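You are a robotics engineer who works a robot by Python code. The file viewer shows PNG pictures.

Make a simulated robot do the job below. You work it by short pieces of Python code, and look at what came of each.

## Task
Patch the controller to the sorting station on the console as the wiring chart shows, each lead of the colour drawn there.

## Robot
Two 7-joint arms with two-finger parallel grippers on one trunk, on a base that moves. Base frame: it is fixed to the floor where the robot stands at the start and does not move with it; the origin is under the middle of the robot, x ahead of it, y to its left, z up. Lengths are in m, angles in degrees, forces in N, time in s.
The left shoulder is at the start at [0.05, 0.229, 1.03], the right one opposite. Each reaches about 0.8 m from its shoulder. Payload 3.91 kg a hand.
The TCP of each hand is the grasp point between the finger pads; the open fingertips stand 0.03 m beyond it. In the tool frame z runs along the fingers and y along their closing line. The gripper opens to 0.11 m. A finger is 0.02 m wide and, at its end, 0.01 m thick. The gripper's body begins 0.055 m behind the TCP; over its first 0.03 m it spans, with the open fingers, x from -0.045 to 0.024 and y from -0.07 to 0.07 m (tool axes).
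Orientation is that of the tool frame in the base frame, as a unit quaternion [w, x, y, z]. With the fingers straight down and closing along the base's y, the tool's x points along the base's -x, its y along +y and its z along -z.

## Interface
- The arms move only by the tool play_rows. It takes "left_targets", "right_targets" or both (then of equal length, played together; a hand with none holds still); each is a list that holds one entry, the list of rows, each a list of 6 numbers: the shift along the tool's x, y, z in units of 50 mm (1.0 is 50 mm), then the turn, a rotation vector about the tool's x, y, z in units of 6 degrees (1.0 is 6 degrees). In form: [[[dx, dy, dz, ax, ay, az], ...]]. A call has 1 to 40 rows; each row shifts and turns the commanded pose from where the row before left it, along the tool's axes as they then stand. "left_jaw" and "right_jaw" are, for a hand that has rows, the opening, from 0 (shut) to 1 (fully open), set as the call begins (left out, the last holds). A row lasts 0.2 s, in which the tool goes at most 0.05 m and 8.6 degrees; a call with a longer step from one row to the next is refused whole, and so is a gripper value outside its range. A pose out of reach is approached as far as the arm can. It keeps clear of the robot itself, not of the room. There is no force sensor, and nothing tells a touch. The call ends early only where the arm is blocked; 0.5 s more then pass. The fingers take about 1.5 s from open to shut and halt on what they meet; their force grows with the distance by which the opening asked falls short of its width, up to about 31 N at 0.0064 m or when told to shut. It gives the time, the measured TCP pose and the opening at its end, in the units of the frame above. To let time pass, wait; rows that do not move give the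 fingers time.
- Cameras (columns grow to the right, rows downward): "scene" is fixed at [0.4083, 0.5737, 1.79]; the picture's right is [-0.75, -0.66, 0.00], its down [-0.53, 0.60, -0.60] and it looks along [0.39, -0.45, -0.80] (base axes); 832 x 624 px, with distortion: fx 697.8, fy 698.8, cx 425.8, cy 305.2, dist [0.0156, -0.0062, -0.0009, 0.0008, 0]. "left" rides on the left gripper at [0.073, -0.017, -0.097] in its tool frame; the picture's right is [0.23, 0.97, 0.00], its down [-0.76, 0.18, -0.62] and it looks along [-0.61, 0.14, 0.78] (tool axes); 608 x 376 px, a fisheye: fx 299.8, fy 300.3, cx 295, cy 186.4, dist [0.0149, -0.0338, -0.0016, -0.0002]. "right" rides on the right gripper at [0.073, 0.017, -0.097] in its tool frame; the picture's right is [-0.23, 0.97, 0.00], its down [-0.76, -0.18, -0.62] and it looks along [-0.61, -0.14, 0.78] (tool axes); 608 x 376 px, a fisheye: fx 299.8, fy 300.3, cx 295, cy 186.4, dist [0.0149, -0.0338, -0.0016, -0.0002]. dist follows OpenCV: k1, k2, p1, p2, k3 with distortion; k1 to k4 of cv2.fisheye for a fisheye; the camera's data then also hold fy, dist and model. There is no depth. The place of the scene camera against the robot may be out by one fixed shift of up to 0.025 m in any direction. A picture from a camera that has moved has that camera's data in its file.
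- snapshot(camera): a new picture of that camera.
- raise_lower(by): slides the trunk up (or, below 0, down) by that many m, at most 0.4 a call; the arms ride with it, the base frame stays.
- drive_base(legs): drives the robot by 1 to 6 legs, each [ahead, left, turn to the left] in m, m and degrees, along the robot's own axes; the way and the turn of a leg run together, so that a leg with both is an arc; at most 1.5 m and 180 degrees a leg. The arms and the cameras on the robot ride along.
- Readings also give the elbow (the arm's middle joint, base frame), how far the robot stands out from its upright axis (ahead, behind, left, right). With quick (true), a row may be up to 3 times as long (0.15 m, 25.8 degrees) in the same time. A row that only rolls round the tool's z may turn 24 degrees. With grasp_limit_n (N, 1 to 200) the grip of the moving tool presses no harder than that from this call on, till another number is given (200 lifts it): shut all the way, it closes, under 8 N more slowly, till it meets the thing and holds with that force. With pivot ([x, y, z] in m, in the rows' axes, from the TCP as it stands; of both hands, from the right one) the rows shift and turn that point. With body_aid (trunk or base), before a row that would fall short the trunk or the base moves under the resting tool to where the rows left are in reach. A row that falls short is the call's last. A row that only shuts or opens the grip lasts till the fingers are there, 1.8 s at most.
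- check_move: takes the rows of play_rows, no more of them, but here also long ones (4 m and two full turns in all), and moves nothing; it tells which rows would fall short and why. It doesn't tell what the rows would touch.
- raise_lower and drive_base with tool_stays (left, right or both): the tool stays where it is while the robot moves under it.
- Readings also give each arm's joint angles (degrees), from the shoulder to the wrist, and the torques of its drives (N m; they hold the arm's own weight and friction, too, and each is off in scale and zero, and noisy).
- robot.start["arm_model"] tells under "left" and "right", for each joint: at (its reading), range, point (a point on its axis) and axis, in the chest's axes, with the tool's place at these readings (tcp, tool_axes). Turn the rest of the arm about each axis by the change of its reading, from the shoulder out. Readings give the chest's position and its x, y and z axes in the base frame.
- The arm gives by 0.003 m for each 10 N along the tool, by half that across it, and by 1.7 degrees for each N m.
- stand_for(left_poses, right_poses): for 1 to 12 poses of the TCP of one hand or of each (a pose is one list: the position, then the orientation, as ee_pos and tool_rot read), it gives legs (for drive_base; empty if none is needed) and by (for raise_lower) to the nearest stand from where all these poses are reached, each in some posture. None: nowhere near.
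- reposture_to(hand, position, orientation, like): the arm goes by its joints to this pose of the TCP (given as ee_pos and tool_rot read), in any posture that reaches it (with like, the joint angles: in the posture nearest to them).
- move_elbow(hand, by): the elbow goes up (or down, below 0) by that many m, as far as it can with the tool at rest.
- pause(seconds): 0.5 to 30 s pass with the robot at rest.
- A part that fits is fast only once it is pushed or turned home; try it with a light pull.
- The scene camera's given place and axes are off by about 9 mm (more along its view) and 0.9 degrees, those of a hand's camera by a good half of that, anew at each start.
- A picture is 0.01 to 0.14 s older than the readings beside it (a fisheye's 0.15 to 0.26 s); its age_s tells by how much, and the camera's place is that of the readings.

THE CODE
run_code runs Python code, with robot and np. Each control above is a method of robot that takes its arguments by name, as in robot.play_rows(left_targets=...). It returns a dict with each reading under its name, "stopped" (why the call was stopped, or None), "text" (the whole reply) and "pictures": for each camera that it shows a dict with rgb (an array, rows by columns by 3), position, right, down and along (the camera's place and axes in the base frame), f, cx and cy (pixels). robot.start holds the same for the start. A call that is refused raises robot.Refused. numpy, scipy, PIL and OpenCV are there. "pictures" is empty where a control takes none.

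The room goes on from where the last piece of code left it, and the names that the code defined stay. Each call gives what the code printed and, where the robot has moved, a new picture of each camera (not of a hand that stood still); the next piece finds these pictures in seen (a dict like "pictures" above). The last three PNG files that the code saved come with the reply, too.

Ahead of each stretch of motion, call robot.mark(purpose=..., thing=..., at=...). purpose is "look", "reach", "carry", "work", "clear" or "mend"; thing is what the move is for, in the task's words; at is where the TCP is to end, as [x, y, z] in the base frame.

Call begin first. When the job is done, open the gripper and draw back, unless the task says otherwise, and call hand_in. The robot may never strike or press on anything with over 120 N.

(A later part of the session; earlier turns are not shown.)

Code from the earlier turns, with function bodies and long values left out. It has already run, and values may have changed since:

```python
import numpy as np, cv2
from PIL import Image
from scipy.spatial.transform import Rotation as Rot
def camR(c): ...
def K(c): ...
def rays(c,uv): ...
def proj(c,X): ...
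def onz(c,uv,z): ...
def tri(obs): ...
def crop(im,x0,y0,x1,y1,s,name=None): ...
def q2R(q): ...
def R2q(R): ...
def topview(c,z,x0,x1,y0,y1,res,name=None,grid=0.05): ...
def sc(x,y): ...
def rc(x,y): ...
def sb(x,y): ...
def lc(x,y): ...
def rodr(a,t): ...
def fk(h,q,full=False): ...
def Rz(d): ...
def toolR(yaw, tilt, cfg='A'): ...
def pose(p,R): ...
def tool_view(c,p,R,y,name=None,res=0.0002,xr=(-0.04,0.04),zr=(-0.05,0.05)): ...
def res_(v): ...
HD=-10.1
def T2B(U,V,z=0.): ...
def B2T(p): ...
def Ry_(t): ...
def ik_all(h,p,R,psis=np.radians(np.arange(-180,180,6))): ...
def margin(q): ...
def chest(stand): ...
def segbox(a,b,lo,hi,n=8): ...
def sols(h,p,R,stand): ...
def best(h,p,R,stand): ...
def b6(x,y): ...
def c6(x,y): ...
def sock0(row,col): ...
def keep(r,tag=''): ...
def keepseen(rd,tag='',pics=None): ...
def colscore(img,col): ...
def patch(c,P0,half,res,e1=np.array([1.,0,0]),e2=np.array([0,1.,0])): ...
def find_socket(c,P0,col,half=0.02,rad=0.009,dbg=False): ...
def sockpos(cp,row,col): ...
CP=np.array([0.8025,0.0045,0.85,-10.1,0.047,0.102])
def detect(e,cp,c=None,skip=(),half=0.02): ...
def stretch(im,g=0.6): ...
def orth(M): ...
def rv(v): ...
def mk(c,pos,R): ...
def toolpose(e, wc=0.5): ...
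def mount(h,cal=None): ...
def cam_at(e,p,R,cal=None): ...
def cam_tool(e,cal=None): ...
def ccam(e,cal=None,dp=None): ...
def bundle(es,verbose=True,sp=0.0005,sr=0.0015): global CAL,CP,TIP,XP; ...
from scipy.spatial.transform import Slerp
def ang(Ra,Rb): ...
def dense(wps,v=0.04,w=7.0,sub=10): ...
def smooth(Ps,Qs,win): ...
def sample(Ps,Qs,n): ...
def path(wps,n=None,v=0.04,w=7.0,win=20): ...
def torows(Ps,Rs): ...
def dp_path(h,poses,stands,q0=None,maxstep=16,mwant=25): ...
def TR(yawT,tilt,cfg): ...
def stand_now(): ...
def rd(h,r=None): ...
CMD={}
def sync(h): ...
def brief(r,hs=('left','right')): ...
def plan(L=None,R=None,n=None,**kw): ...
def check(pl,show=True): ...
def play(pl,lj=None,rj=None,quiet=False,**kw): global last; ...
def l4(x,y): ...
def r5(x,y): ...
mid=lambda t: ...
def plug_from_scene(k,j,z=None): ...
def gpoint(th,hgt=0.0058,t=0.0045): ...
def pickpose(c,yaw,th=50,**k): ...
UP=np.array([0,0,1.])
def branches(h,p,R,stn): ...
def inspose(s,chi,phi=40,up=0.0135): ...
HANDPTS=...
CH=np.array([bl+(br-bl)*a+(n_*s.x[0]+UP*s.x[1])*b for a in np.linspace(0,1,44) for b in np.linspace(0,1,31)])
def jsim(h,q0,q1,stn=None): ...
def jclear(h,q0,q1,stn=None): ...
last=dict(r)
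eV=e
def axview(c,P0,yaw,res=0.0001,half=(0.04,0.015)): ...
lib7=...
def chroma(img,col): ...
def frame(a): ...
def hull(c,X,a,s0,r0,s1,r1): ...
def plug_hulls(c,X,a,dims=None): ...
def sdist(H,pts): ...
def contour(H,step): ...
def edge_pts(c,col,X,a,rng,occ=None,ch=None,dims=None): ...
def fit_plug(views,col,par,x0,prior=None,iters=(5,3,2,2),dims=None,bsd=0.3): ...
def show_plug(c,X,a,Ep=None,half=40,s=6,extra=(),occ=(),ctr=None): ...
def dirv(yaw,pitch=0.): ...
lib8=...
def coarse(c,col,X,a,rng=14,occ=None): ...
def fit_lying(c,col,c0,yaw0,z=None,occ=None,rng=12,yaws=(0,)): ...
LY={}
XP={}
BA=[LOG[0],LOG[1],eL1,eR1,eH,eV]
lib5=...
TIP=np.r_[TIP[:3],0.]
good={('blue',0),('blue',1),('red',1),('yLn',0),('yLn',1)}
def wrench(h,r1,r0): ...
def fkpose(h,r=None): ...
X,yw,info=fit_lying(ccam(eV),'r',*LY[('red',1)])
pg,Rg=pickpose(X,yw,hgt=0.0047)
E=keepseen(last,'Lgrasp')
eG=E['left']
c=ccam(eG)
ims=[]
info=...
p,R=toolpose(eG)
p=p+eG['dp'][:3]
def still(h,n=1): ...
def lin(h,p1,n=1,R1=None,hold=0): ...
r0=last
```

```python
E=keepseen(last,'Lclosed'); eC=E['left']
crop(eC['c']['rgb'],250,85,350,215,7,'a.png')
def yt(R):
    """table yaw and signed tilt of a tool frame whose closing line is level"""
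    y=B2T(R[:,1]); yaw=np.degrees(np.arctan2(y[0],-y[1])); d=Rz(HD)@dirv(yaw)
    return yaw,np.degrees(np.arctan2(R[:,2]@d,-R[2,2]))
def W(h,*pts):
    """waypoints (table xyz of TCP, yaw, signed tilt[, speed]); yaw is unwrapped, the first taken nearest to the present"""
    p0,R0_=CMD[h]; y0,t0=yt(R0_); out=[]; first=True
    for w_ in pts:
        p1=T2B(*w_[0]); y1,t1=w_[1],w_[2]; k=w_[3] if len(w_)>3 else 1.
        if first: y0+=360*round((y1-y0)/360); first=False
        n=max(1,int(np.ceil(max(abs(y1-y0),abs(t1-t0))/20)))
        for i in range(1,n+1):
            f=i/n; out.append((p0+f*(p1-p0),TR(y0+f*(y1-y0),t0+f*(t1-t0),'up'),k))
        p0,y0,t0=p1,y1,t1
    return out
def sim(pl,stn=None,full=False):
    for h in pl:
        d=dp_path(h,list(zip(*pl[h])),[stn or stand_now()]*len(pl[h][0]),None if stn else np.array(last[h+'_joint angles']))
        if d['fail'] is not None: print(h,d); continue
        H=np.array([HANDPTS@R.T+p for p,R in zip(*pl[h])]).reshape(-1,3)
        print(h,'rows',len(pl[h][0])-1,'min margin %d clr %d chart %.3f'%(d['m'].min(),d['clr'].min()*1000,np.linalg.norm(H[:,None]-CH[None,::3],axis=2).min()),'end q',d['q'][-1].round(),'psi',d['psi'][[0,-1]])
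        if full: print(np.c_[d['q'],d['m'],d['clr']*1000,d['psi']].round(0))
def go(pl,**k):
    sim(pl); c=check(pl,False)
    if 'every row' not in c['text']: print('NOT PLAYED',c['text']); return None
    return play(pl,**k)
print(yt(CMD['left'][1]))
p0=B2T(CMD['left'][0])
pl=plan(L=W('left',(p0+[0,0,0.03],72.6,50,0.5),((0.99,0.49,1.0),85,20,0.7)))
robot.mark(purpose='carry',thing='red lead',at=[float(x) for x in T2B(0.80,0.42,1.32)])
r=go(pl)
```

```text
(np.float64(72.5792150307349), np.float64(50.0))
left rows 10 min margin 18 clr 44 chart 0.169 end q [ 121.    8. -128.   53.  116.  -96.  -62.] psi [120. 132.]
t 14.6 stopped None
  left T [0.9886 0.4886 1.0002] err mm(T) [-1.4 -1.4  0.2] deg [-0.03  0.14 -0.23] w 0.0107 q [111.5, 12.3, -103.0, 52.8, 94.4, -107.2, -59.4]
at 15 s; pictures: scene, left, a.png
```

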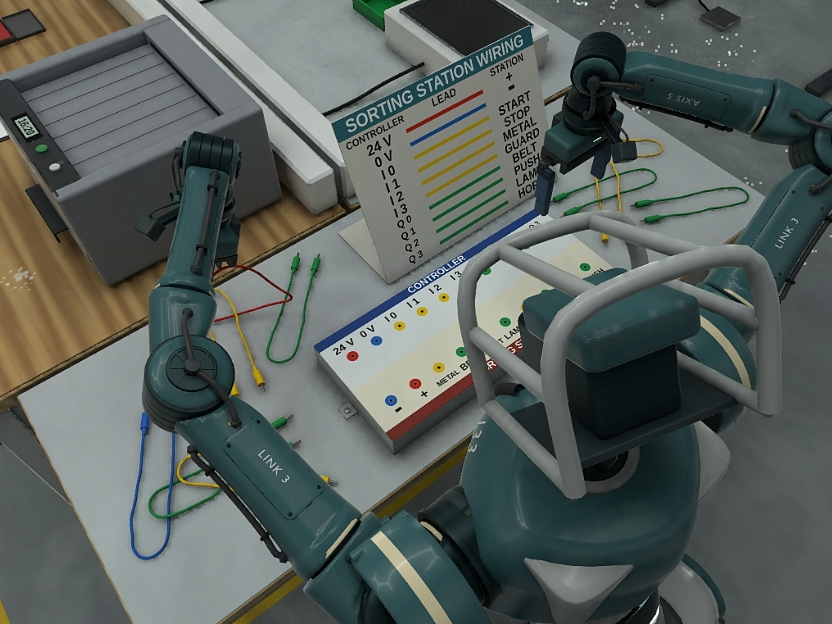

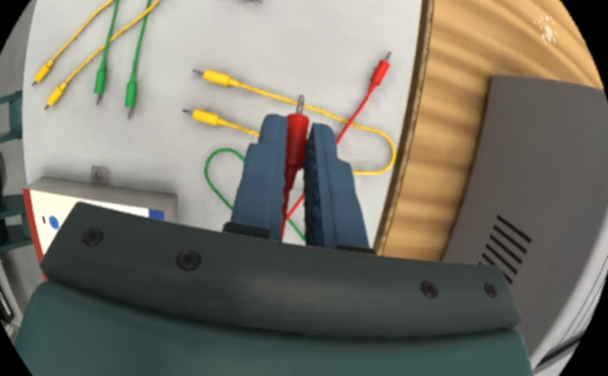

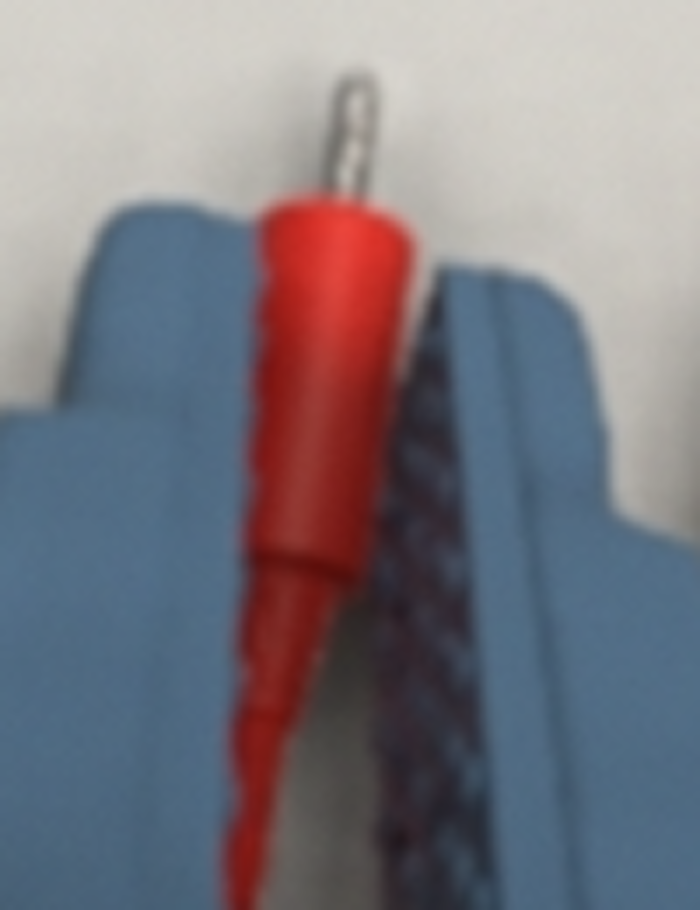

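```python
E=keepseen(last,'Llift'); eLift=E['left']
a=crop(seen['scene']['rgb'],180,230,340,400,4)
def trunk(by,**k):
    global last
    r=robot.raise_lower(by=by,**k); z0=last['chest position'][2]; last=dict(r)
    for h in CMD:
        if k.get('tool_stays') not in(h,'both'): CMD[h]=(CMD[h][0]+UP*by,CMD[h][1])
    print('chest',r['chest position']); brief(r); return r
r=trunk(0.22)
sn=robot.snapshot(camera='scene')['pictures']['scene']
Image.fromarray(np.hstack([a,crop(sn['rgb'],180,230,340,400,4)])).save('a.png')
```

```text
chest [0.4559, 0.2464, 1.2499]
t 17.8 stopped None
  left T [0.9892 0.4902 1.2185] err mm(T) [-0.8  0.2 -1.5] deg [ 0.04  0.23 -0.21] w 0.0107 q [112.0, 12.2, -104.4, 52.9, 95.6, -106.5, -59.5]
  right T [ 0.7521 -0.0096  1.2772] err mm(T) [0.4 0.7 0.5] deg [0. 0. 0.] w 0.11 q [-7.7, 122.9, 30.6, 110.4, -52.0, 95.9, -146.4]
at 18 s; pictures: scene, right, left, a.png
```

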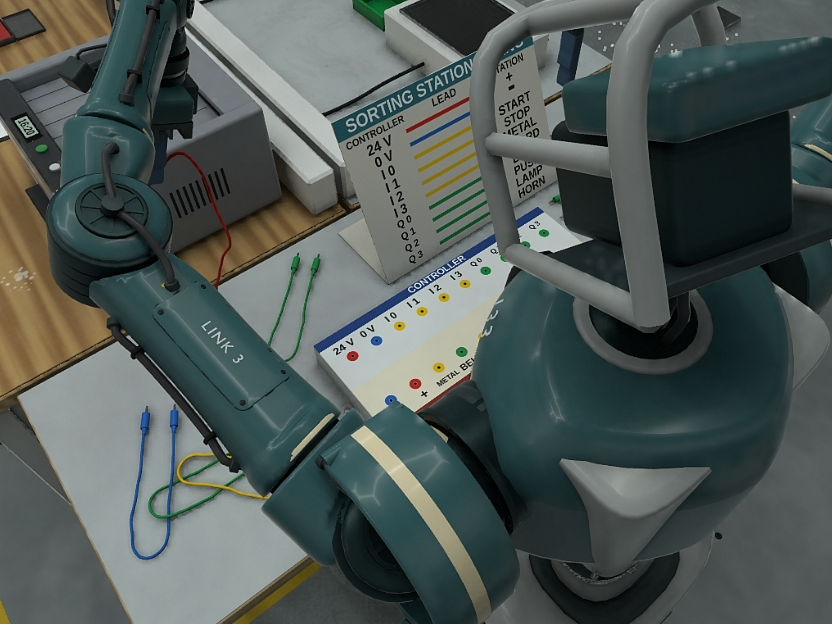

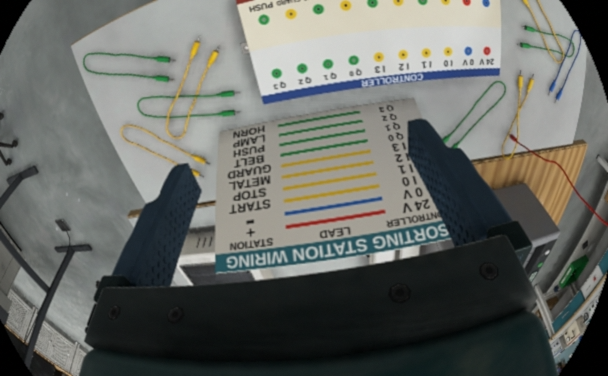

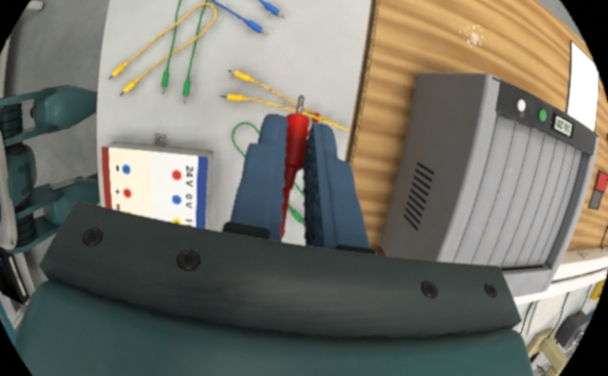

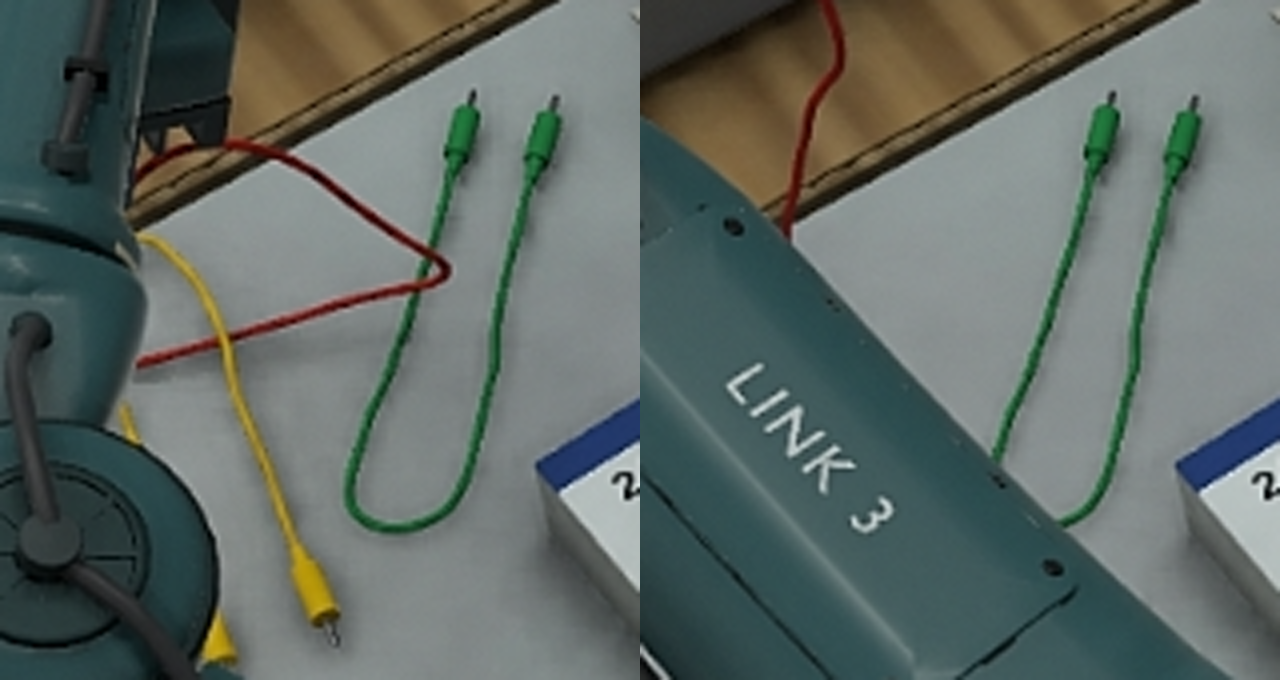

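```python
E=keepseen(last,'up1'); eR2=E['right']; eL2=E['left']
a=crop(seen['right']['rgb'],440,60,608,240,5); b=crop(seen['left']['rgb'],210,50,378,230,5)
Image.fromarray(np.hstack([a,b])).save('a.png')
for e in(eR2,eL2):
    o=detect(e,CP,ccam(e),half=0.016); print(len(o))
BA+=[eR2,eL2]; s=bundle(BA,2)
```

```text
13
4
scene [ -0.8915   5.4494 -18.7963] [-0.0622  0.0027 -0.9063] sd [2.34 1.77 1.8 ] [0.08 0.11 0.08]
left [-4.4947  2.0547  0.627 ] [ 0.2153 -0.4955  0.0195] sd [0.87 0.26 1.26] [0.09 0.13 0.08]
right [ 3.7609 -2.1081  2.0137] [-0.258   0.4539 -0.9857] sd [0.79 0.25 1.27] [0.07 0.09 0.07]
CP [  0.7856   0.0133   0.8491 -11.021    0.0461   0.1   ] sd [0.0006 0.0004 0.0016 0.0682 0.0001 0.0002] TIP [ 0.0296  0.0096 -0.0004  0.0008] [0.0013 0.0001 0.0007 0.0002]
   (0, 'scene', 's', 20) 0.04;   (0, 'scene', 'p', 5) 0.15;   (1, 'right', 's', 1) 0.01;   (5, 'left', 's', 12) 0.05;   (5, 'left', 'p', 3) 0.23;   (5, 'left', 't', 4) 0.49;   (4, 'right', 's', 20) 0.05;   (4, 'right', 't', 4) 0.2;   (8, 'left', 'p', 1) 0.22;   (11, 'left', 'p', 3) 0.15;   (11, 'left', 't', 3) 0.48;   (14, 'left', 'p', 3) 0.15;   (22, 'right', 's', 13) 0.04;   (23, 'left', 's', 4) 0.03;
dp rms 0.20847734460099895 0.01926040745557348
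at 18 s; pictures: a.png
```

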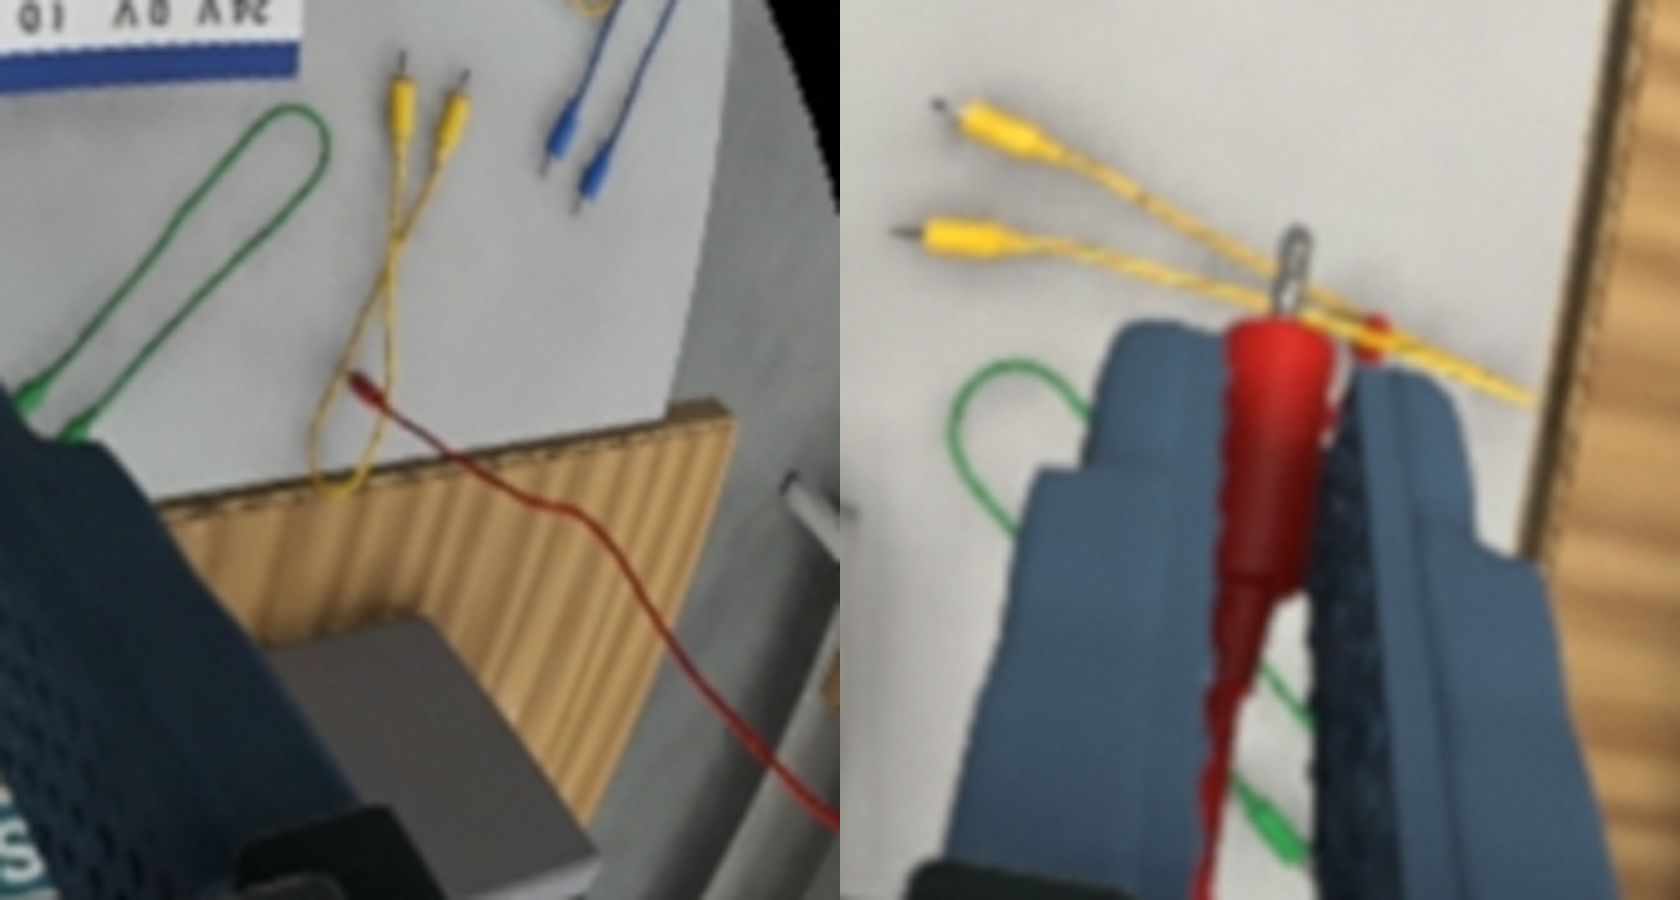

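```python
pl=plan(L=W('left',((0.96,0.42,1.29),95,5,0.8),((0.79,0.43,1.32),120,-40,0.8)),win=62)
r=go(pl)
```

```text
left rows 19 min margin 11 clr 71 chart 0.288 end q [ 143.   54. -107.  118.  127.  -59.    3.] psi [114. 102.]
t 22.1 stopped None
  left T [0.7885 0.4314 1.3189] err mm(T) [-1.5  1.4 -1.1] deg [ 0.13  0.05 -0.14] w 0.0107 q [118.1, 54.4, -78.1, 118.1, 114.9, -72.2, 11.3]
at 22 s; pictures: scene, left
```

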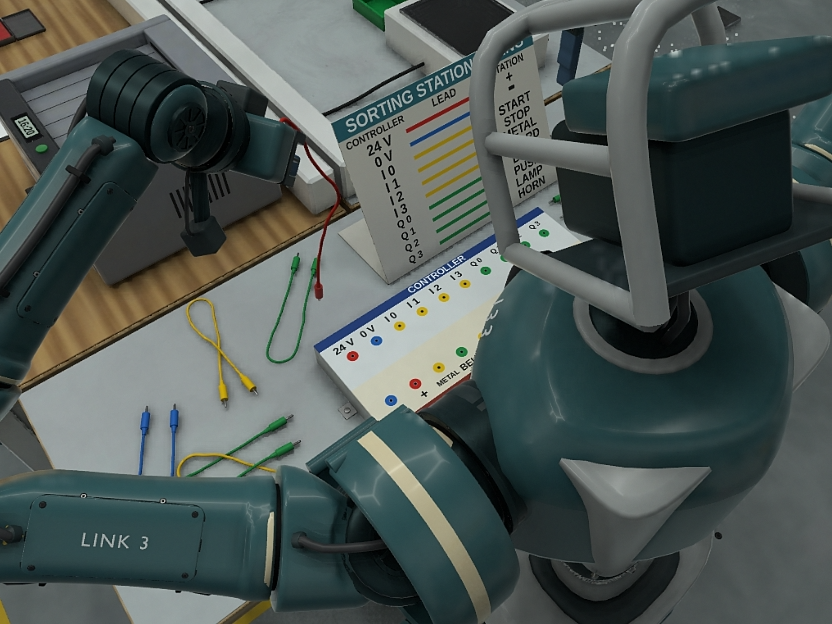

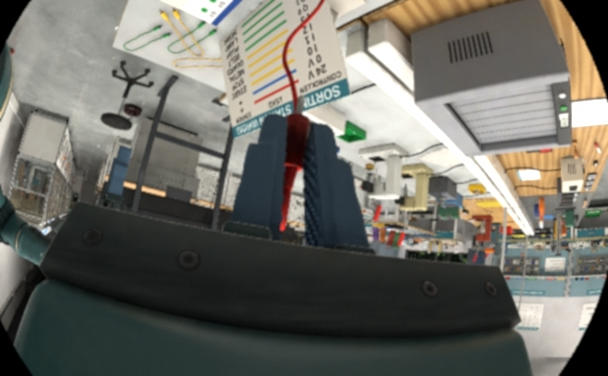

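```python
def snap(*cams,tag=''):
    pics={}
    for c in cams: pics.update(robot.snapshot(camera=c)['pictures'])
    return keepseen(last,tag,pics)
E=snap('scene','right',tag='hang')
a=crop(E['scene']['c']['rgb'],270,110,370,320,4); b=crop(E['right']['c']['rgb'],408,0,608,210,4)
Image.fromarray(np.hstack([a,b])).save('a.png')
print(E['scene']['c']['age_s'])
```

```text
0.083
at 25 s; pictures: a.png
```

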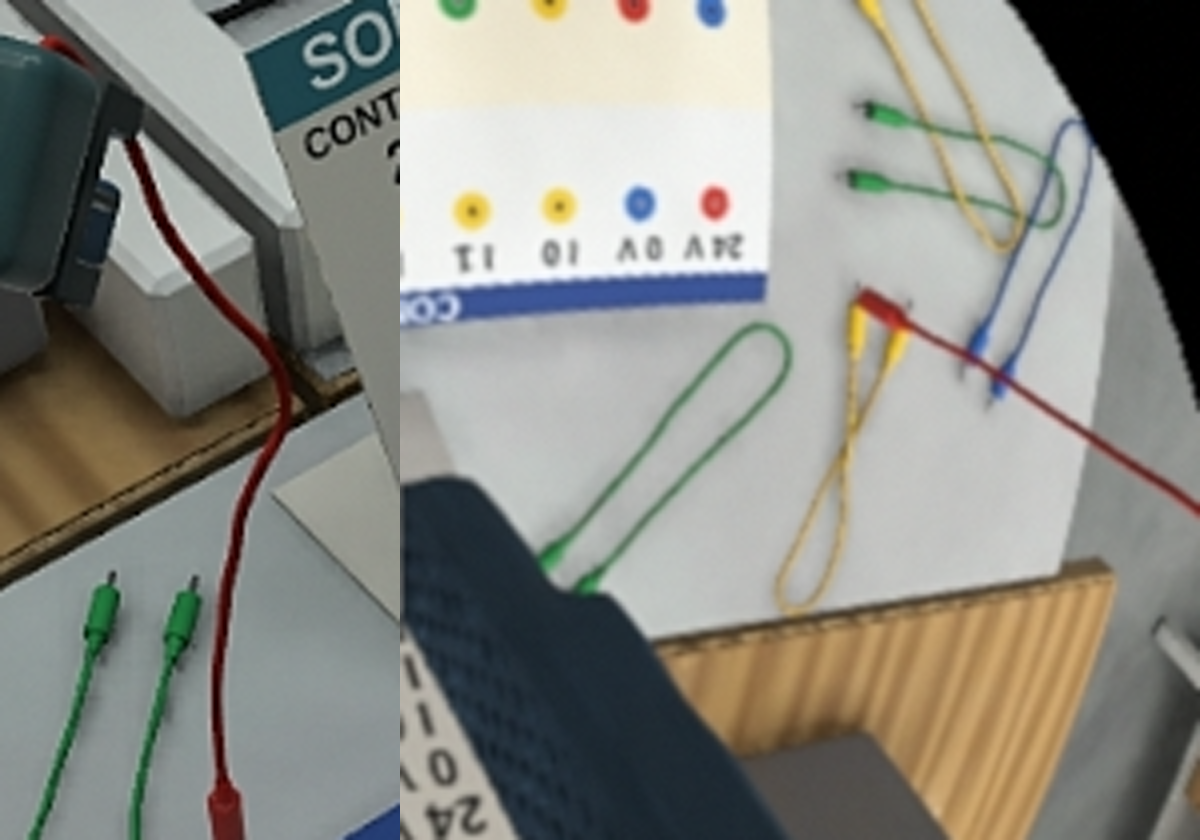

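```python
X,er=tri([(ccam(E['scene']),(326.5,318)),(ccam(E['right']),(527.5,76.5))]); print(B2T(X),er)
sync('right'); S2=stand_now()
for pT,yw,tl in[((0.80,0.25,1.02),260,-40),((0.78,0.22,1.02),250,-40),((0.76,0.22,1.03),240,-40),((0.78,0.25,1.0),250,-40)]:
    p=T2B(*pT);R=TR(yw,tl,'up')
    q,el,ps,m,clr=sols('right',p,R,S2); ok=(q[:,5]<0)&(clr>0.03)
    if not ok.any(): print(pT,'none'); continue
    i=np.argmax(np.where(ok,m,-9)); print(pT,yw,tl,q[i].round(),m[i].round(),ps[i],jclear('right',last['right_joint angles'],q[i]))
jsim('right',last['right_joint angles'],q[i])
```

```text
[0.8395 0.3817 0.9569] [0.0011187508502708214, 0.0011187508502703218]
(0.8, 0.25, 1.02) 260 -40 [ 25.  28. -27. 121.  65. -90. -28.] 23.0 36.0 (array([0.9799, 0.0707]), np.float64(0.7695096273594864))
(0.78, 0.22, 1.02) 250 -40 [ 13.  21. -14. 130.  55. -99. -26.] 14.0 24.000000000000004 (array([0.9785, 0.0974]), np.float64(0.7496598199941417))
(0.76, 0.22, 1.03) 240 -40 [   7.   10.  -10.  138.   42. -107.  -22.] 6.0 12.000000000000002 (array([0.9845, 0.1199]), np.float64(0.7202946486454807))
(0.78, 0.25, 1.0) 250 -40 [ 11.  14. -17. 128.  47. -98. -28.] 16.0 18.0 (array([0.9506, 0.0839]), np.float64(0.7605596580996717))
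0.0 [ 0.7526 -0.0094  1.2764] dir [-0.  0. -1.] elbow [ 0.5  -0.16  1.42] minz 1.246 chart 0.344
0.1 [0.7781 0.0336 1.2608] dir [ 0.15  0.47 -0.87] elbow [ 0.49 -0.19  1.37] minz 1.202 chart 0.312
0.2 [0.8085 0.0614 1.2774] dir [ 0.32  0.79 -0.53] elbow [ 0.48 -0.21  1.32] minz 1.206 chart 0.295
0.3 [0.8432 0.0577 1.3036] dir [ 0.51  0.85 -0.11] elbow [ 0.48 -0.22  1.26] minz 1.228 chart 0.290
0.4 [0.8793 0.0259 1.311 ] dir [0.7  0.68 0.2 ] elbow [ 0.48 -0.21  1.2 ] minz 1.223 chart 0.265
0.5 [ 0.9117 -0.0122  1.2805] dir [0.87 0.4  0.29] elbow [ 0.48 -0.2   1.14] minz 1.174 chart 0.204
0.6 [ 0.9336 -0.0279  1.2121] dir [0.98 0.16 0.15] elbow [ 0.49 -0.17  1.09] minz 1.118 chart 0.120
0.7 [ 0.9362 -0.0008  1.1252] dir [ 0.98  0.09 -0.16] elbow [ 0.5  -0.13  1.04] minz 1.056 chart 0.087
0.8 [0.9118 0.0698 1.0484] dir [ 0.86  0.21 -0.47] elbow [ 0.51 -0.09  1.  ] minz 0.978 chart 0.086
0.9 [0.8576 0.1637 1.0045] dir [ 0.59  0.43 -0.69] elbow [ 0.52 -0.03  0.97] minz 0.951 chart 0.095
1.0 [0.78   0.2498 1.    ] dir [ 0.22  0.6  -0.77] elbow [0.53 0.02 0.96] minz 0.971 chart 0.159
at 25 s; pictures: none, as the robot has not moved
```

```python
p=T2B(0.795,0.25,1.0);R=TR(255,-40,'up')
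q,el,ps,m,clr=sols('right',p,R,S2); ok=(q[:,5]<0)&(clr>0.03); i=np.argmax(np.where(ok,m-0.1*np.abs(ps-40),-99)); print(q[i],jclear('right',last['right_joint angles'],q[i]))
robot.mark(purpose='reach',thing='free plug of the red lead',at=[float(x) for x in X+np.array([0,-0.015,0.02])])
r=robot.reposture_to(hand='right',position=[float(x) for x in p],orientation=R2q(R),like=[float(x) for x in q[i]])
last=dict(r); CMD['right']=(p,R); brief(r)
```

```text
[ 23.7617  32.7584 -32.2585 122.7869  62.2901 -81.8402 -22.0599] (array([0.9644, 0.0752]), np.float64(0.7210305308584223))
Traceback (most recent call last):
  File "code34", line 5, in <module>
    r=robot.reposture_to(hand='right',position=[float(x) for x in p],orientation=R2q(R),like=[float(x) for x in q[i]])
Refused: it found no way there; nothing moved
at 26 s; pictures: scene
```

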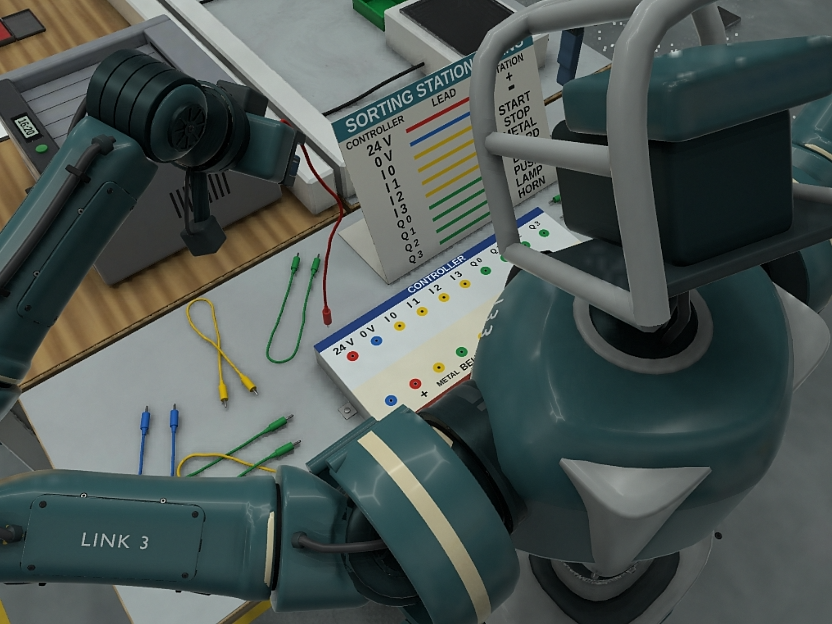

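```python
q0=np.array(last['right_joint angles']); q1=q[i]
def linedev(h,q0,q1):
    Ps=np.array([fk(h,q0*(1-t)+q1*t)[0] for t in np.linspace(0,1,21)]); d=Ps[-1]-Ps[0]; t=np.clip((Ps-Ps[0])@d/(d@d),0,1)
    return np.linalg.norm(Ps-Ps[0]-t[:,None]*d,axis=1).max(),min(Ps[0,2],Ps[-1,2])-Ps[:,2].min()
print(linedev('right',q0,q1))
cands=[]
for pT,yw,tl in[((0.85,0.12,1.08),225,-55),((0.86,0.10,1.10),215,-60),((0.87,0.08,1.12),210,-65),((0.84,0.16,1.06),235,-50)]:
    pp=T2B(*pT);RR=TR(yw,tl,'up')
    q,el,ps,m,clr=sols('right',pp,RR,S2); ok=(q[:,5]<0)&(clr>0.03); i=np.argmax(np.where(ok,m-0.15*np.abs(ps-50),-99))
    print(pT,q[i].round(),m[i].round(),jclear('right',q0,q[i]),linedev('right',q0,q[i])); cands.append((pp,RR,q[i]))
```

```text
(np.float64(0.19308840055585538), np.float64(0.0))
(0.85, 0.12, 1.08) [ 11.  47.  -6. 128.  66. -67.  -9.] 16.0 (array([1.0481, 0.1192]), np.float64(0.6118043572922457)) (np.float64(0.15464549071480221), np.float64(0.0))
(0.86, 0.1, 1.1) [  8.  47.  -2. 131.  59. -62.   1.] 13.0 (array([1.0577, 0.1301]), np.float64(0.5610875274098699)) (np.float64(0.14517434166946996), np.float64(0.0))
(0.87, 0.08, 1.12) [  6.  48.   2. 131.  56. -58.   4.] 13.0 (array([1.0677, 0.1362]), np.float64(0.5377465894840668)) (np.float64(0.14417889765831543), np.float64(0.0))
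(0.84, 0.16, 1.06) [ 18.  45. -15. 126.  68. -71. -13.] 18.0 (array([1.0331, 0.1037]), np.float64(0.6451718158161507)) (np.float64(0.1645752312044072), np.float64(0.0))
at 26 s; pictures: none, as the robot has not moved
```

```python
pp,RR,qq=cands[3]
r=robot.reposture_to(hand='right',position=[float(x) for x in pp],orientation=R2q(RR),like=[float(x) for x in qq])
last=dict(r); CMD['right']=(pp,RR); brief(r,['right'])
eR3=snap('right',tag='Rvia')['right']
r=go(plan(R=W('right',((0.82,0.28,0.995),260,-40))),rj=0.45)
```

```text
t 29.6 stopped None
  right T [0.841  0.1609 1.0601] err mm(T) [1.  0.9 0.1] deg [-0.01  0.15  0.31] w 0.11 q [26.5, 56.7, -29.2, 125.6, 72.9, -58.4, -8.3]
right rows 6 min margin 18 clr 113 chart 0.122 end q [ 44.  39. -56. 114.  72. -67. -21.] psi [66. 60.]
t 31.3 stopped None
  right T [0.8219 0.2815 0.9944] err mm(T) [ 1.9  1.5 -0.6] deg [ 0.04 -0.07  0.06] w 0.0495 q [39.2, 35.1, -49.1, 113.4, 69.6, -71.6, -22.8]
at 31 s; pictures: scene, right
```

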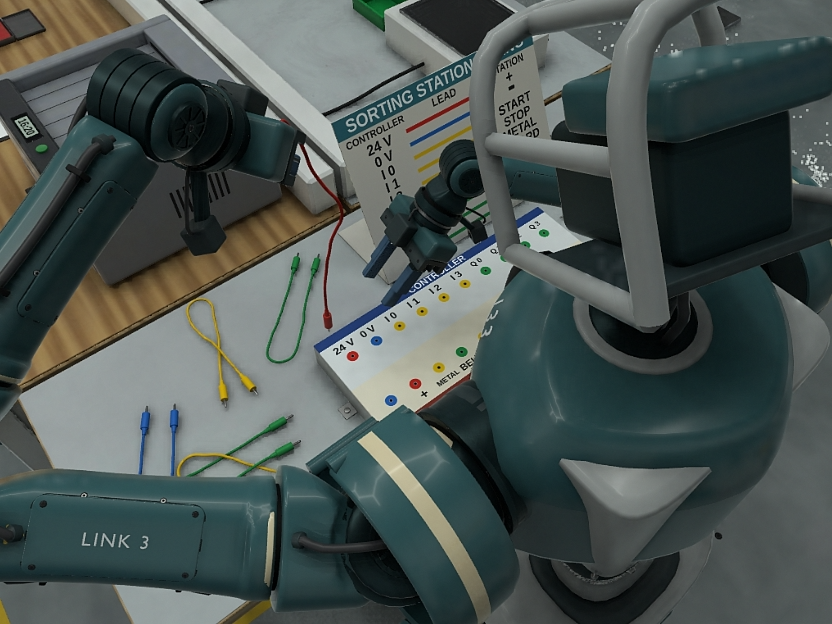

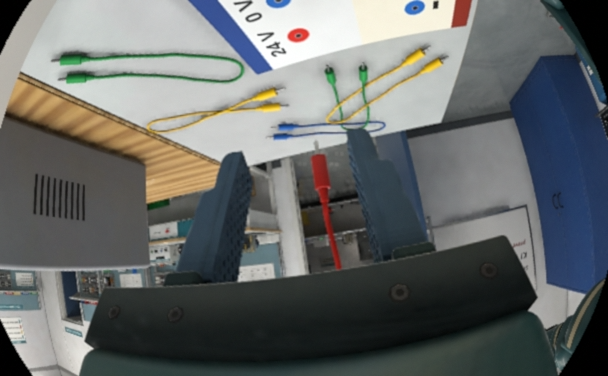

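```python
def tiltv(tu,tv): 
    a=Rz(HD)@np.array([np.tan(np.radians(tu)),np.tan(np.radians(tv)),-1.]); return a/np.linalg.norm(a)
def fit_hang(cams,col,X0,t0=(0,0),rng=14,occs=None):
    obs=[]
    for c in cams:
        sh,q=coarse(c,col,X0,tiltv(*t0),rng); obs.append((c,proj(c,X0)[0]+sh))
    X1=tri(obs)[0]
    par=lambda x:(X1+Rz(HD)@x[:3]/1000,tiltv(x[3],x[4]))
    x,info=fit_plug([(c,(occs or [None]*9)[i]) for i,c in enumerate(cams)],col,par,[0,0,0,*t0],iters=(4,3,2,2),bsd=0.5)
    return par(x)[0],par(x)[1],x[3:],info
E=keepseen(last,'Rready'); eR4=E['right']
for e in(eR3,eR4):
    o=detect(e,CP,ccam(e),half=0.016); print(list(o))
BA+=[eR3,eR4]; s=bundle(BA,2)
for k in range(3):
    if k: robot.pause(seconds=0.5); E=snap('scene','right',tag='Rready'); E['right']['dp']=eR4['dp']
    cams=[ccam(E['scene']),ccam(E['right'])]
    Xh,ah,tl,info=fit_hang(cams,'r',X); print(B2T(Xh),tl,info['sd'],info['rms'],info['b'])
Image.fromarray(np.hstack([show_plug(cams[0],Xh,ah,info['E'][0],20,16),show_plug(cams[1],Xh,ah,info['E'][1],40,8)])).save('a.png')
```

```text
[]
[('C', 0)]
scene [  0.0121   5.4732 -19.1384] [-0.0737  0.0096 -0.9328] sd [2.27 1.77 1.64] [0.08 0.11 0.08]
left [-4.5974  2.009   0.6814] [ 0.1938 -0.5213  0.0226] sd [0.67 0.25 0.88] [0.09 0.12 0.07]
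right [ 3.6163 -2.084   2.0409] [-0.272   0.443  -0.9646] sd [0.6  0.25 0.83] [0.07 0.09 0.07]
CP [  0.7859   0.0132   0.8493 -11.0431   0.0461   0.1   ] sd [0.0004 0.0003 0.0011 0.0638 0.0001 0.0002] TIP [ 0.0296  0.0096 -0.0006  0.0008] [0.0009 0.0001 0.0005 0.0002]
   (0, 'scene', 's', 20) 0.04;   (0, 'scene', 'p', 5) 0.16;   (1, 'right', 's', 1) 0.01;   (5, 'left', 's', 12) 0.05;   (5, 'left', 'p', 3) 0.26;   (5, 'left', 't', 4) 0.49;   (4, 'right', 's', 20) 0.05;   (4, 'right', 't', 4) 0.21;   (8, 'left', 'p', 1) 0.29;   (11, 'left', 'p', 3) 0.14;   (11, 'left', 't', 3) 0.49;   (14, 'left', 'p', 3) 0.14;   (22, 'right', 's', 13) 0.04;   (23, 'left', 's', 4) 0.03;   (28, 'right', 's', 1) 0.03;
dp rms 0.20714444330951665 0.01716768228134765
[0.8325 0.3839 0.961 ] [-0.2114  2.6024] [0.0941 0.2505 0.3108 0.6613 1.6301] [0.11, 0.16] [-0.0325  0.0961]
[0.8329 0.3837 0.9615] [-0.1044  2.6333] [0.0962 0.2513 0.2993 0.6786 1.6138] [0.11, 0.18] [-0.0152  0.0752]
[0.8329 0.3837 0.9616] [-0.0449  2.5781] [0.097  0.2497 0.3252 0.6958 1.6163] [0.11, 0.21] [-0.0016  0.084 ]
at 32 s; pictures: scene, a.png
```

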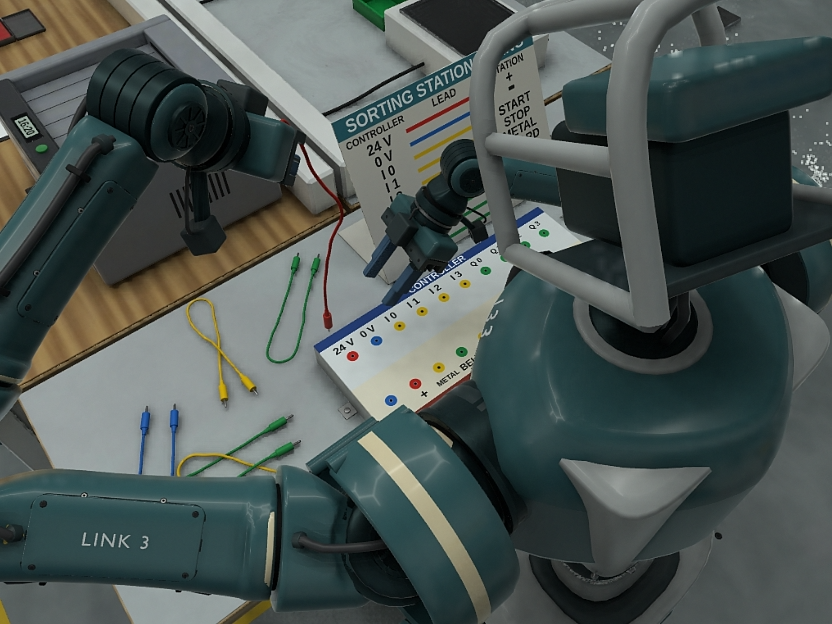

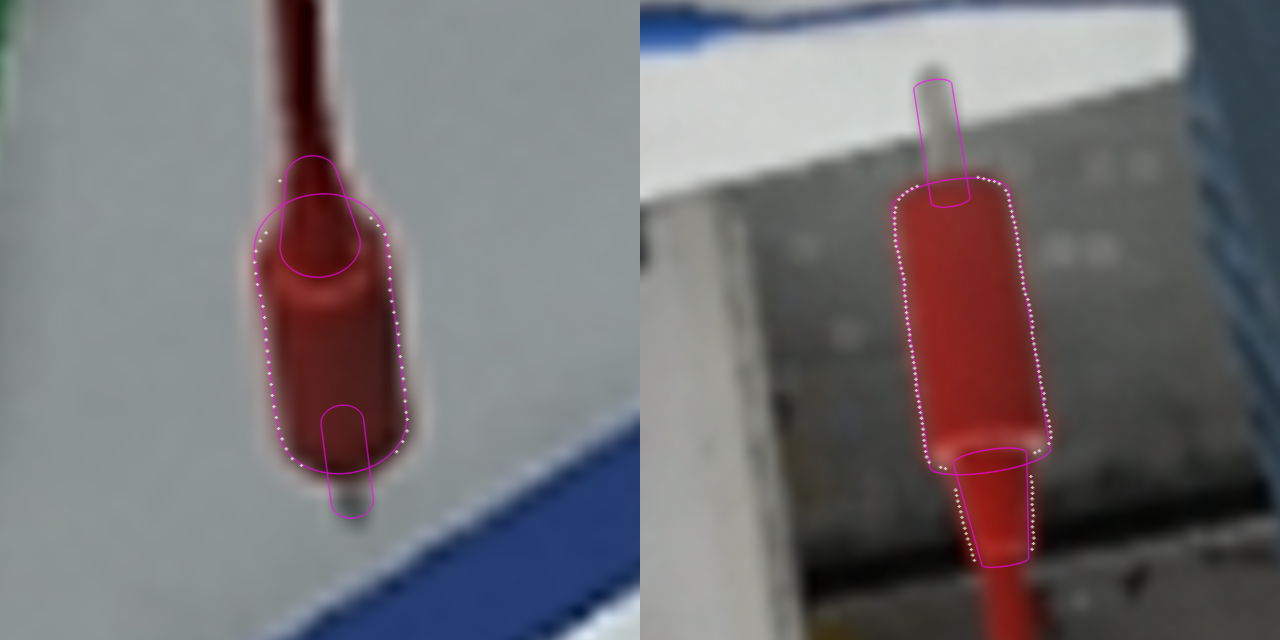

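```python
lib7=lib7.replace("PR,PLEN,PIN=0.00575,0.026,0.012","PR,PLEN,PIN=0.00575,0.026,0.0135").replace("0.0022,-L/2,0.0035","0.0025,-L/2,0.0038"); open('lib7.py','w').write(lib7); exec(lib7); exec(lib8)
A50=np.array([np.cos(np.radians(50)),0,np.sin(np.radians(50))]); GAIR=np.array([-0.001,0,0.022])+0.006*A50
def catchpose(Xh,ah,chi,phi=40):
    d=Rz(HD)@dirv(chi); lean=np.degrees(np.arctan2(ah@d,-ah[2])); R=TR(chi,phi+lean,'dn'); return Xh-R@GAIR,R
pc,Rc_=catchpose(Xh,tiltv(0,2),80); print(B2T(pc))
r=go(plan(R=[(pc-0.03*(Rz(HD)@dirv(80)),Rc_,0.6),(pc,Rc_,0.4)],win=15),rj=0.3)
```

```text
[0.8301 0.3683 0.9833]
right rows 6 min margin 30 clr 86 chart 0.139 end q [ 46.  24. -61. 105.  64. -65. -15.] psi [54. 54.]
t 33.9 stopped None
  right T [0.8302 0.3696 0.9834] err mm(T) [0.1 1.4 0.1] deg [-0.15  0.12 -0.  ] w 0.0335 q [41.9, 21.0, -55.2, 104.8, 60.7, -69.6, -18.1]
at 34 s; pictures: scene, right
```

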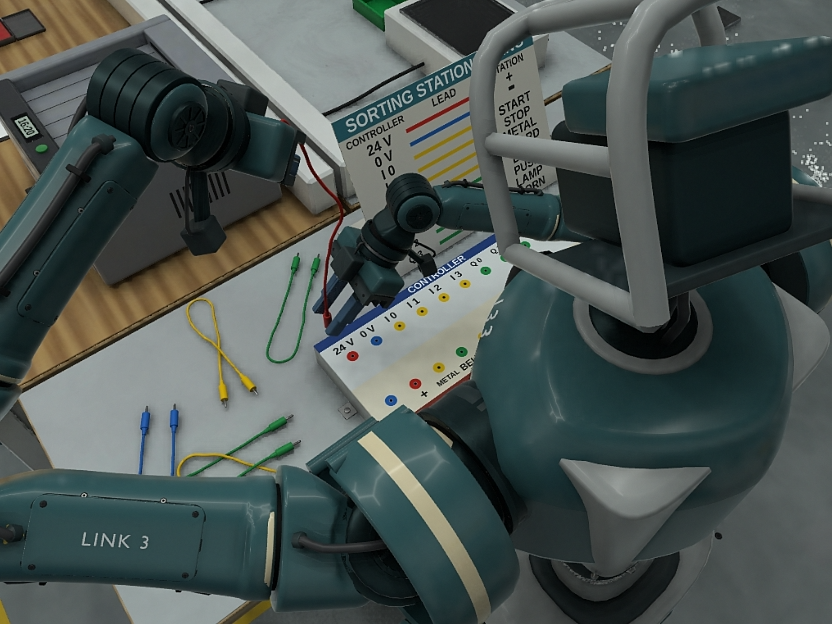

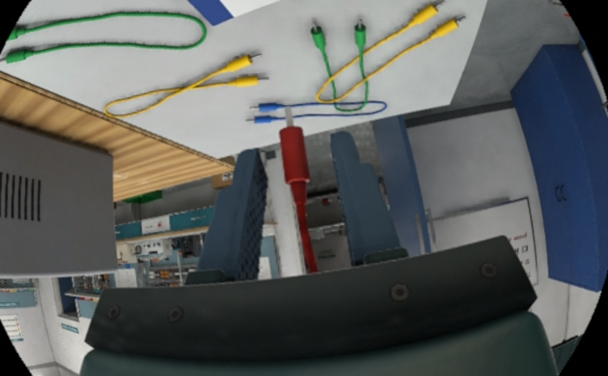

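```python
E=keepseen(last,'Rin'); eR5=E['right']; cams=[ccam(E['scene']),ccam(eR5)]
Xh2,ah2,tl,info=fit_hang(cams,'r',Xh,rng=6); print(B2T(Xh2),tl,info['sd'],info['rms'],info['b'])
p,R=toolpose(eR5); print('in tool',R.T@(Xh2-p),GAIR,np.degrees(np.arctan2(*(R.T@ah2)[[2,0]])),(R.T@ah2)[1]*57.3)
print([ (B2T(x[0]-CMD['right'][0])*1000).round(1) for x in(toolpose(eR5,0),toolpose(eR5,1),fkpose('right'))])
Image.fromarray(np.hstack([show_plug(cams[0],Xh2,ah2,info['E'][0],20,16),show_plug(cams[1],Xh2,ah2,info['E'][1],64,5)])).save('a.png')
```

```text
[0.8335 0.3842 0.9624] [1.1909 6.607 ] [0.1319 0.415  0.2596 0.7431 2.1528] [0.52, 0.23] [-0.4213 -0.3349]
in tool [ 0.0029 -0.0008  0.0256] [0.0029 0.     0.0266] 54.957999928148126 -0.0782478353723831
[array([0.1, 1.4, 0.1]), array([-0.2,  1.4,  0.4]), array([0.7, 1.3, 0.6])]
at 34 s; pictures: a.png
```

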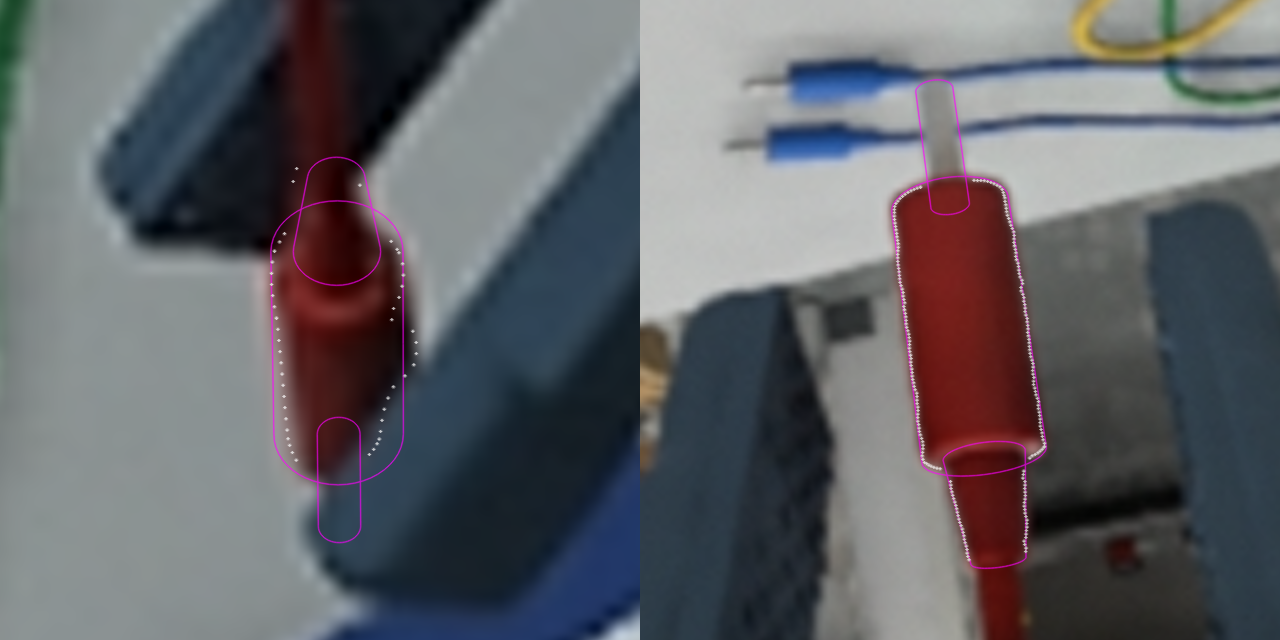

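```python
r=play(still('right',4),rj=0)
E=snap('right','scene',tag='Rclosed'); eR6=E['right']
Image.fromarray(np.hstack([crop(eR5['c']['rgb'],250,95,340,215,7),crop(eR6['c']['rgb'],250,95,340,215,7)])).save('a.png')
```

```text
t 35.2 stopped None
  right T [0.8303 0.3696 0.9833] err mm(T) [0.2 1.4 0. ] deg [-0.15  0.12 -0.  ] w 0.0104 q [41.8, 21.0, -55.2, 104.8, 60.6, -69.6, -18.1]
at 35 s; pictures: scene, right, a.png
```

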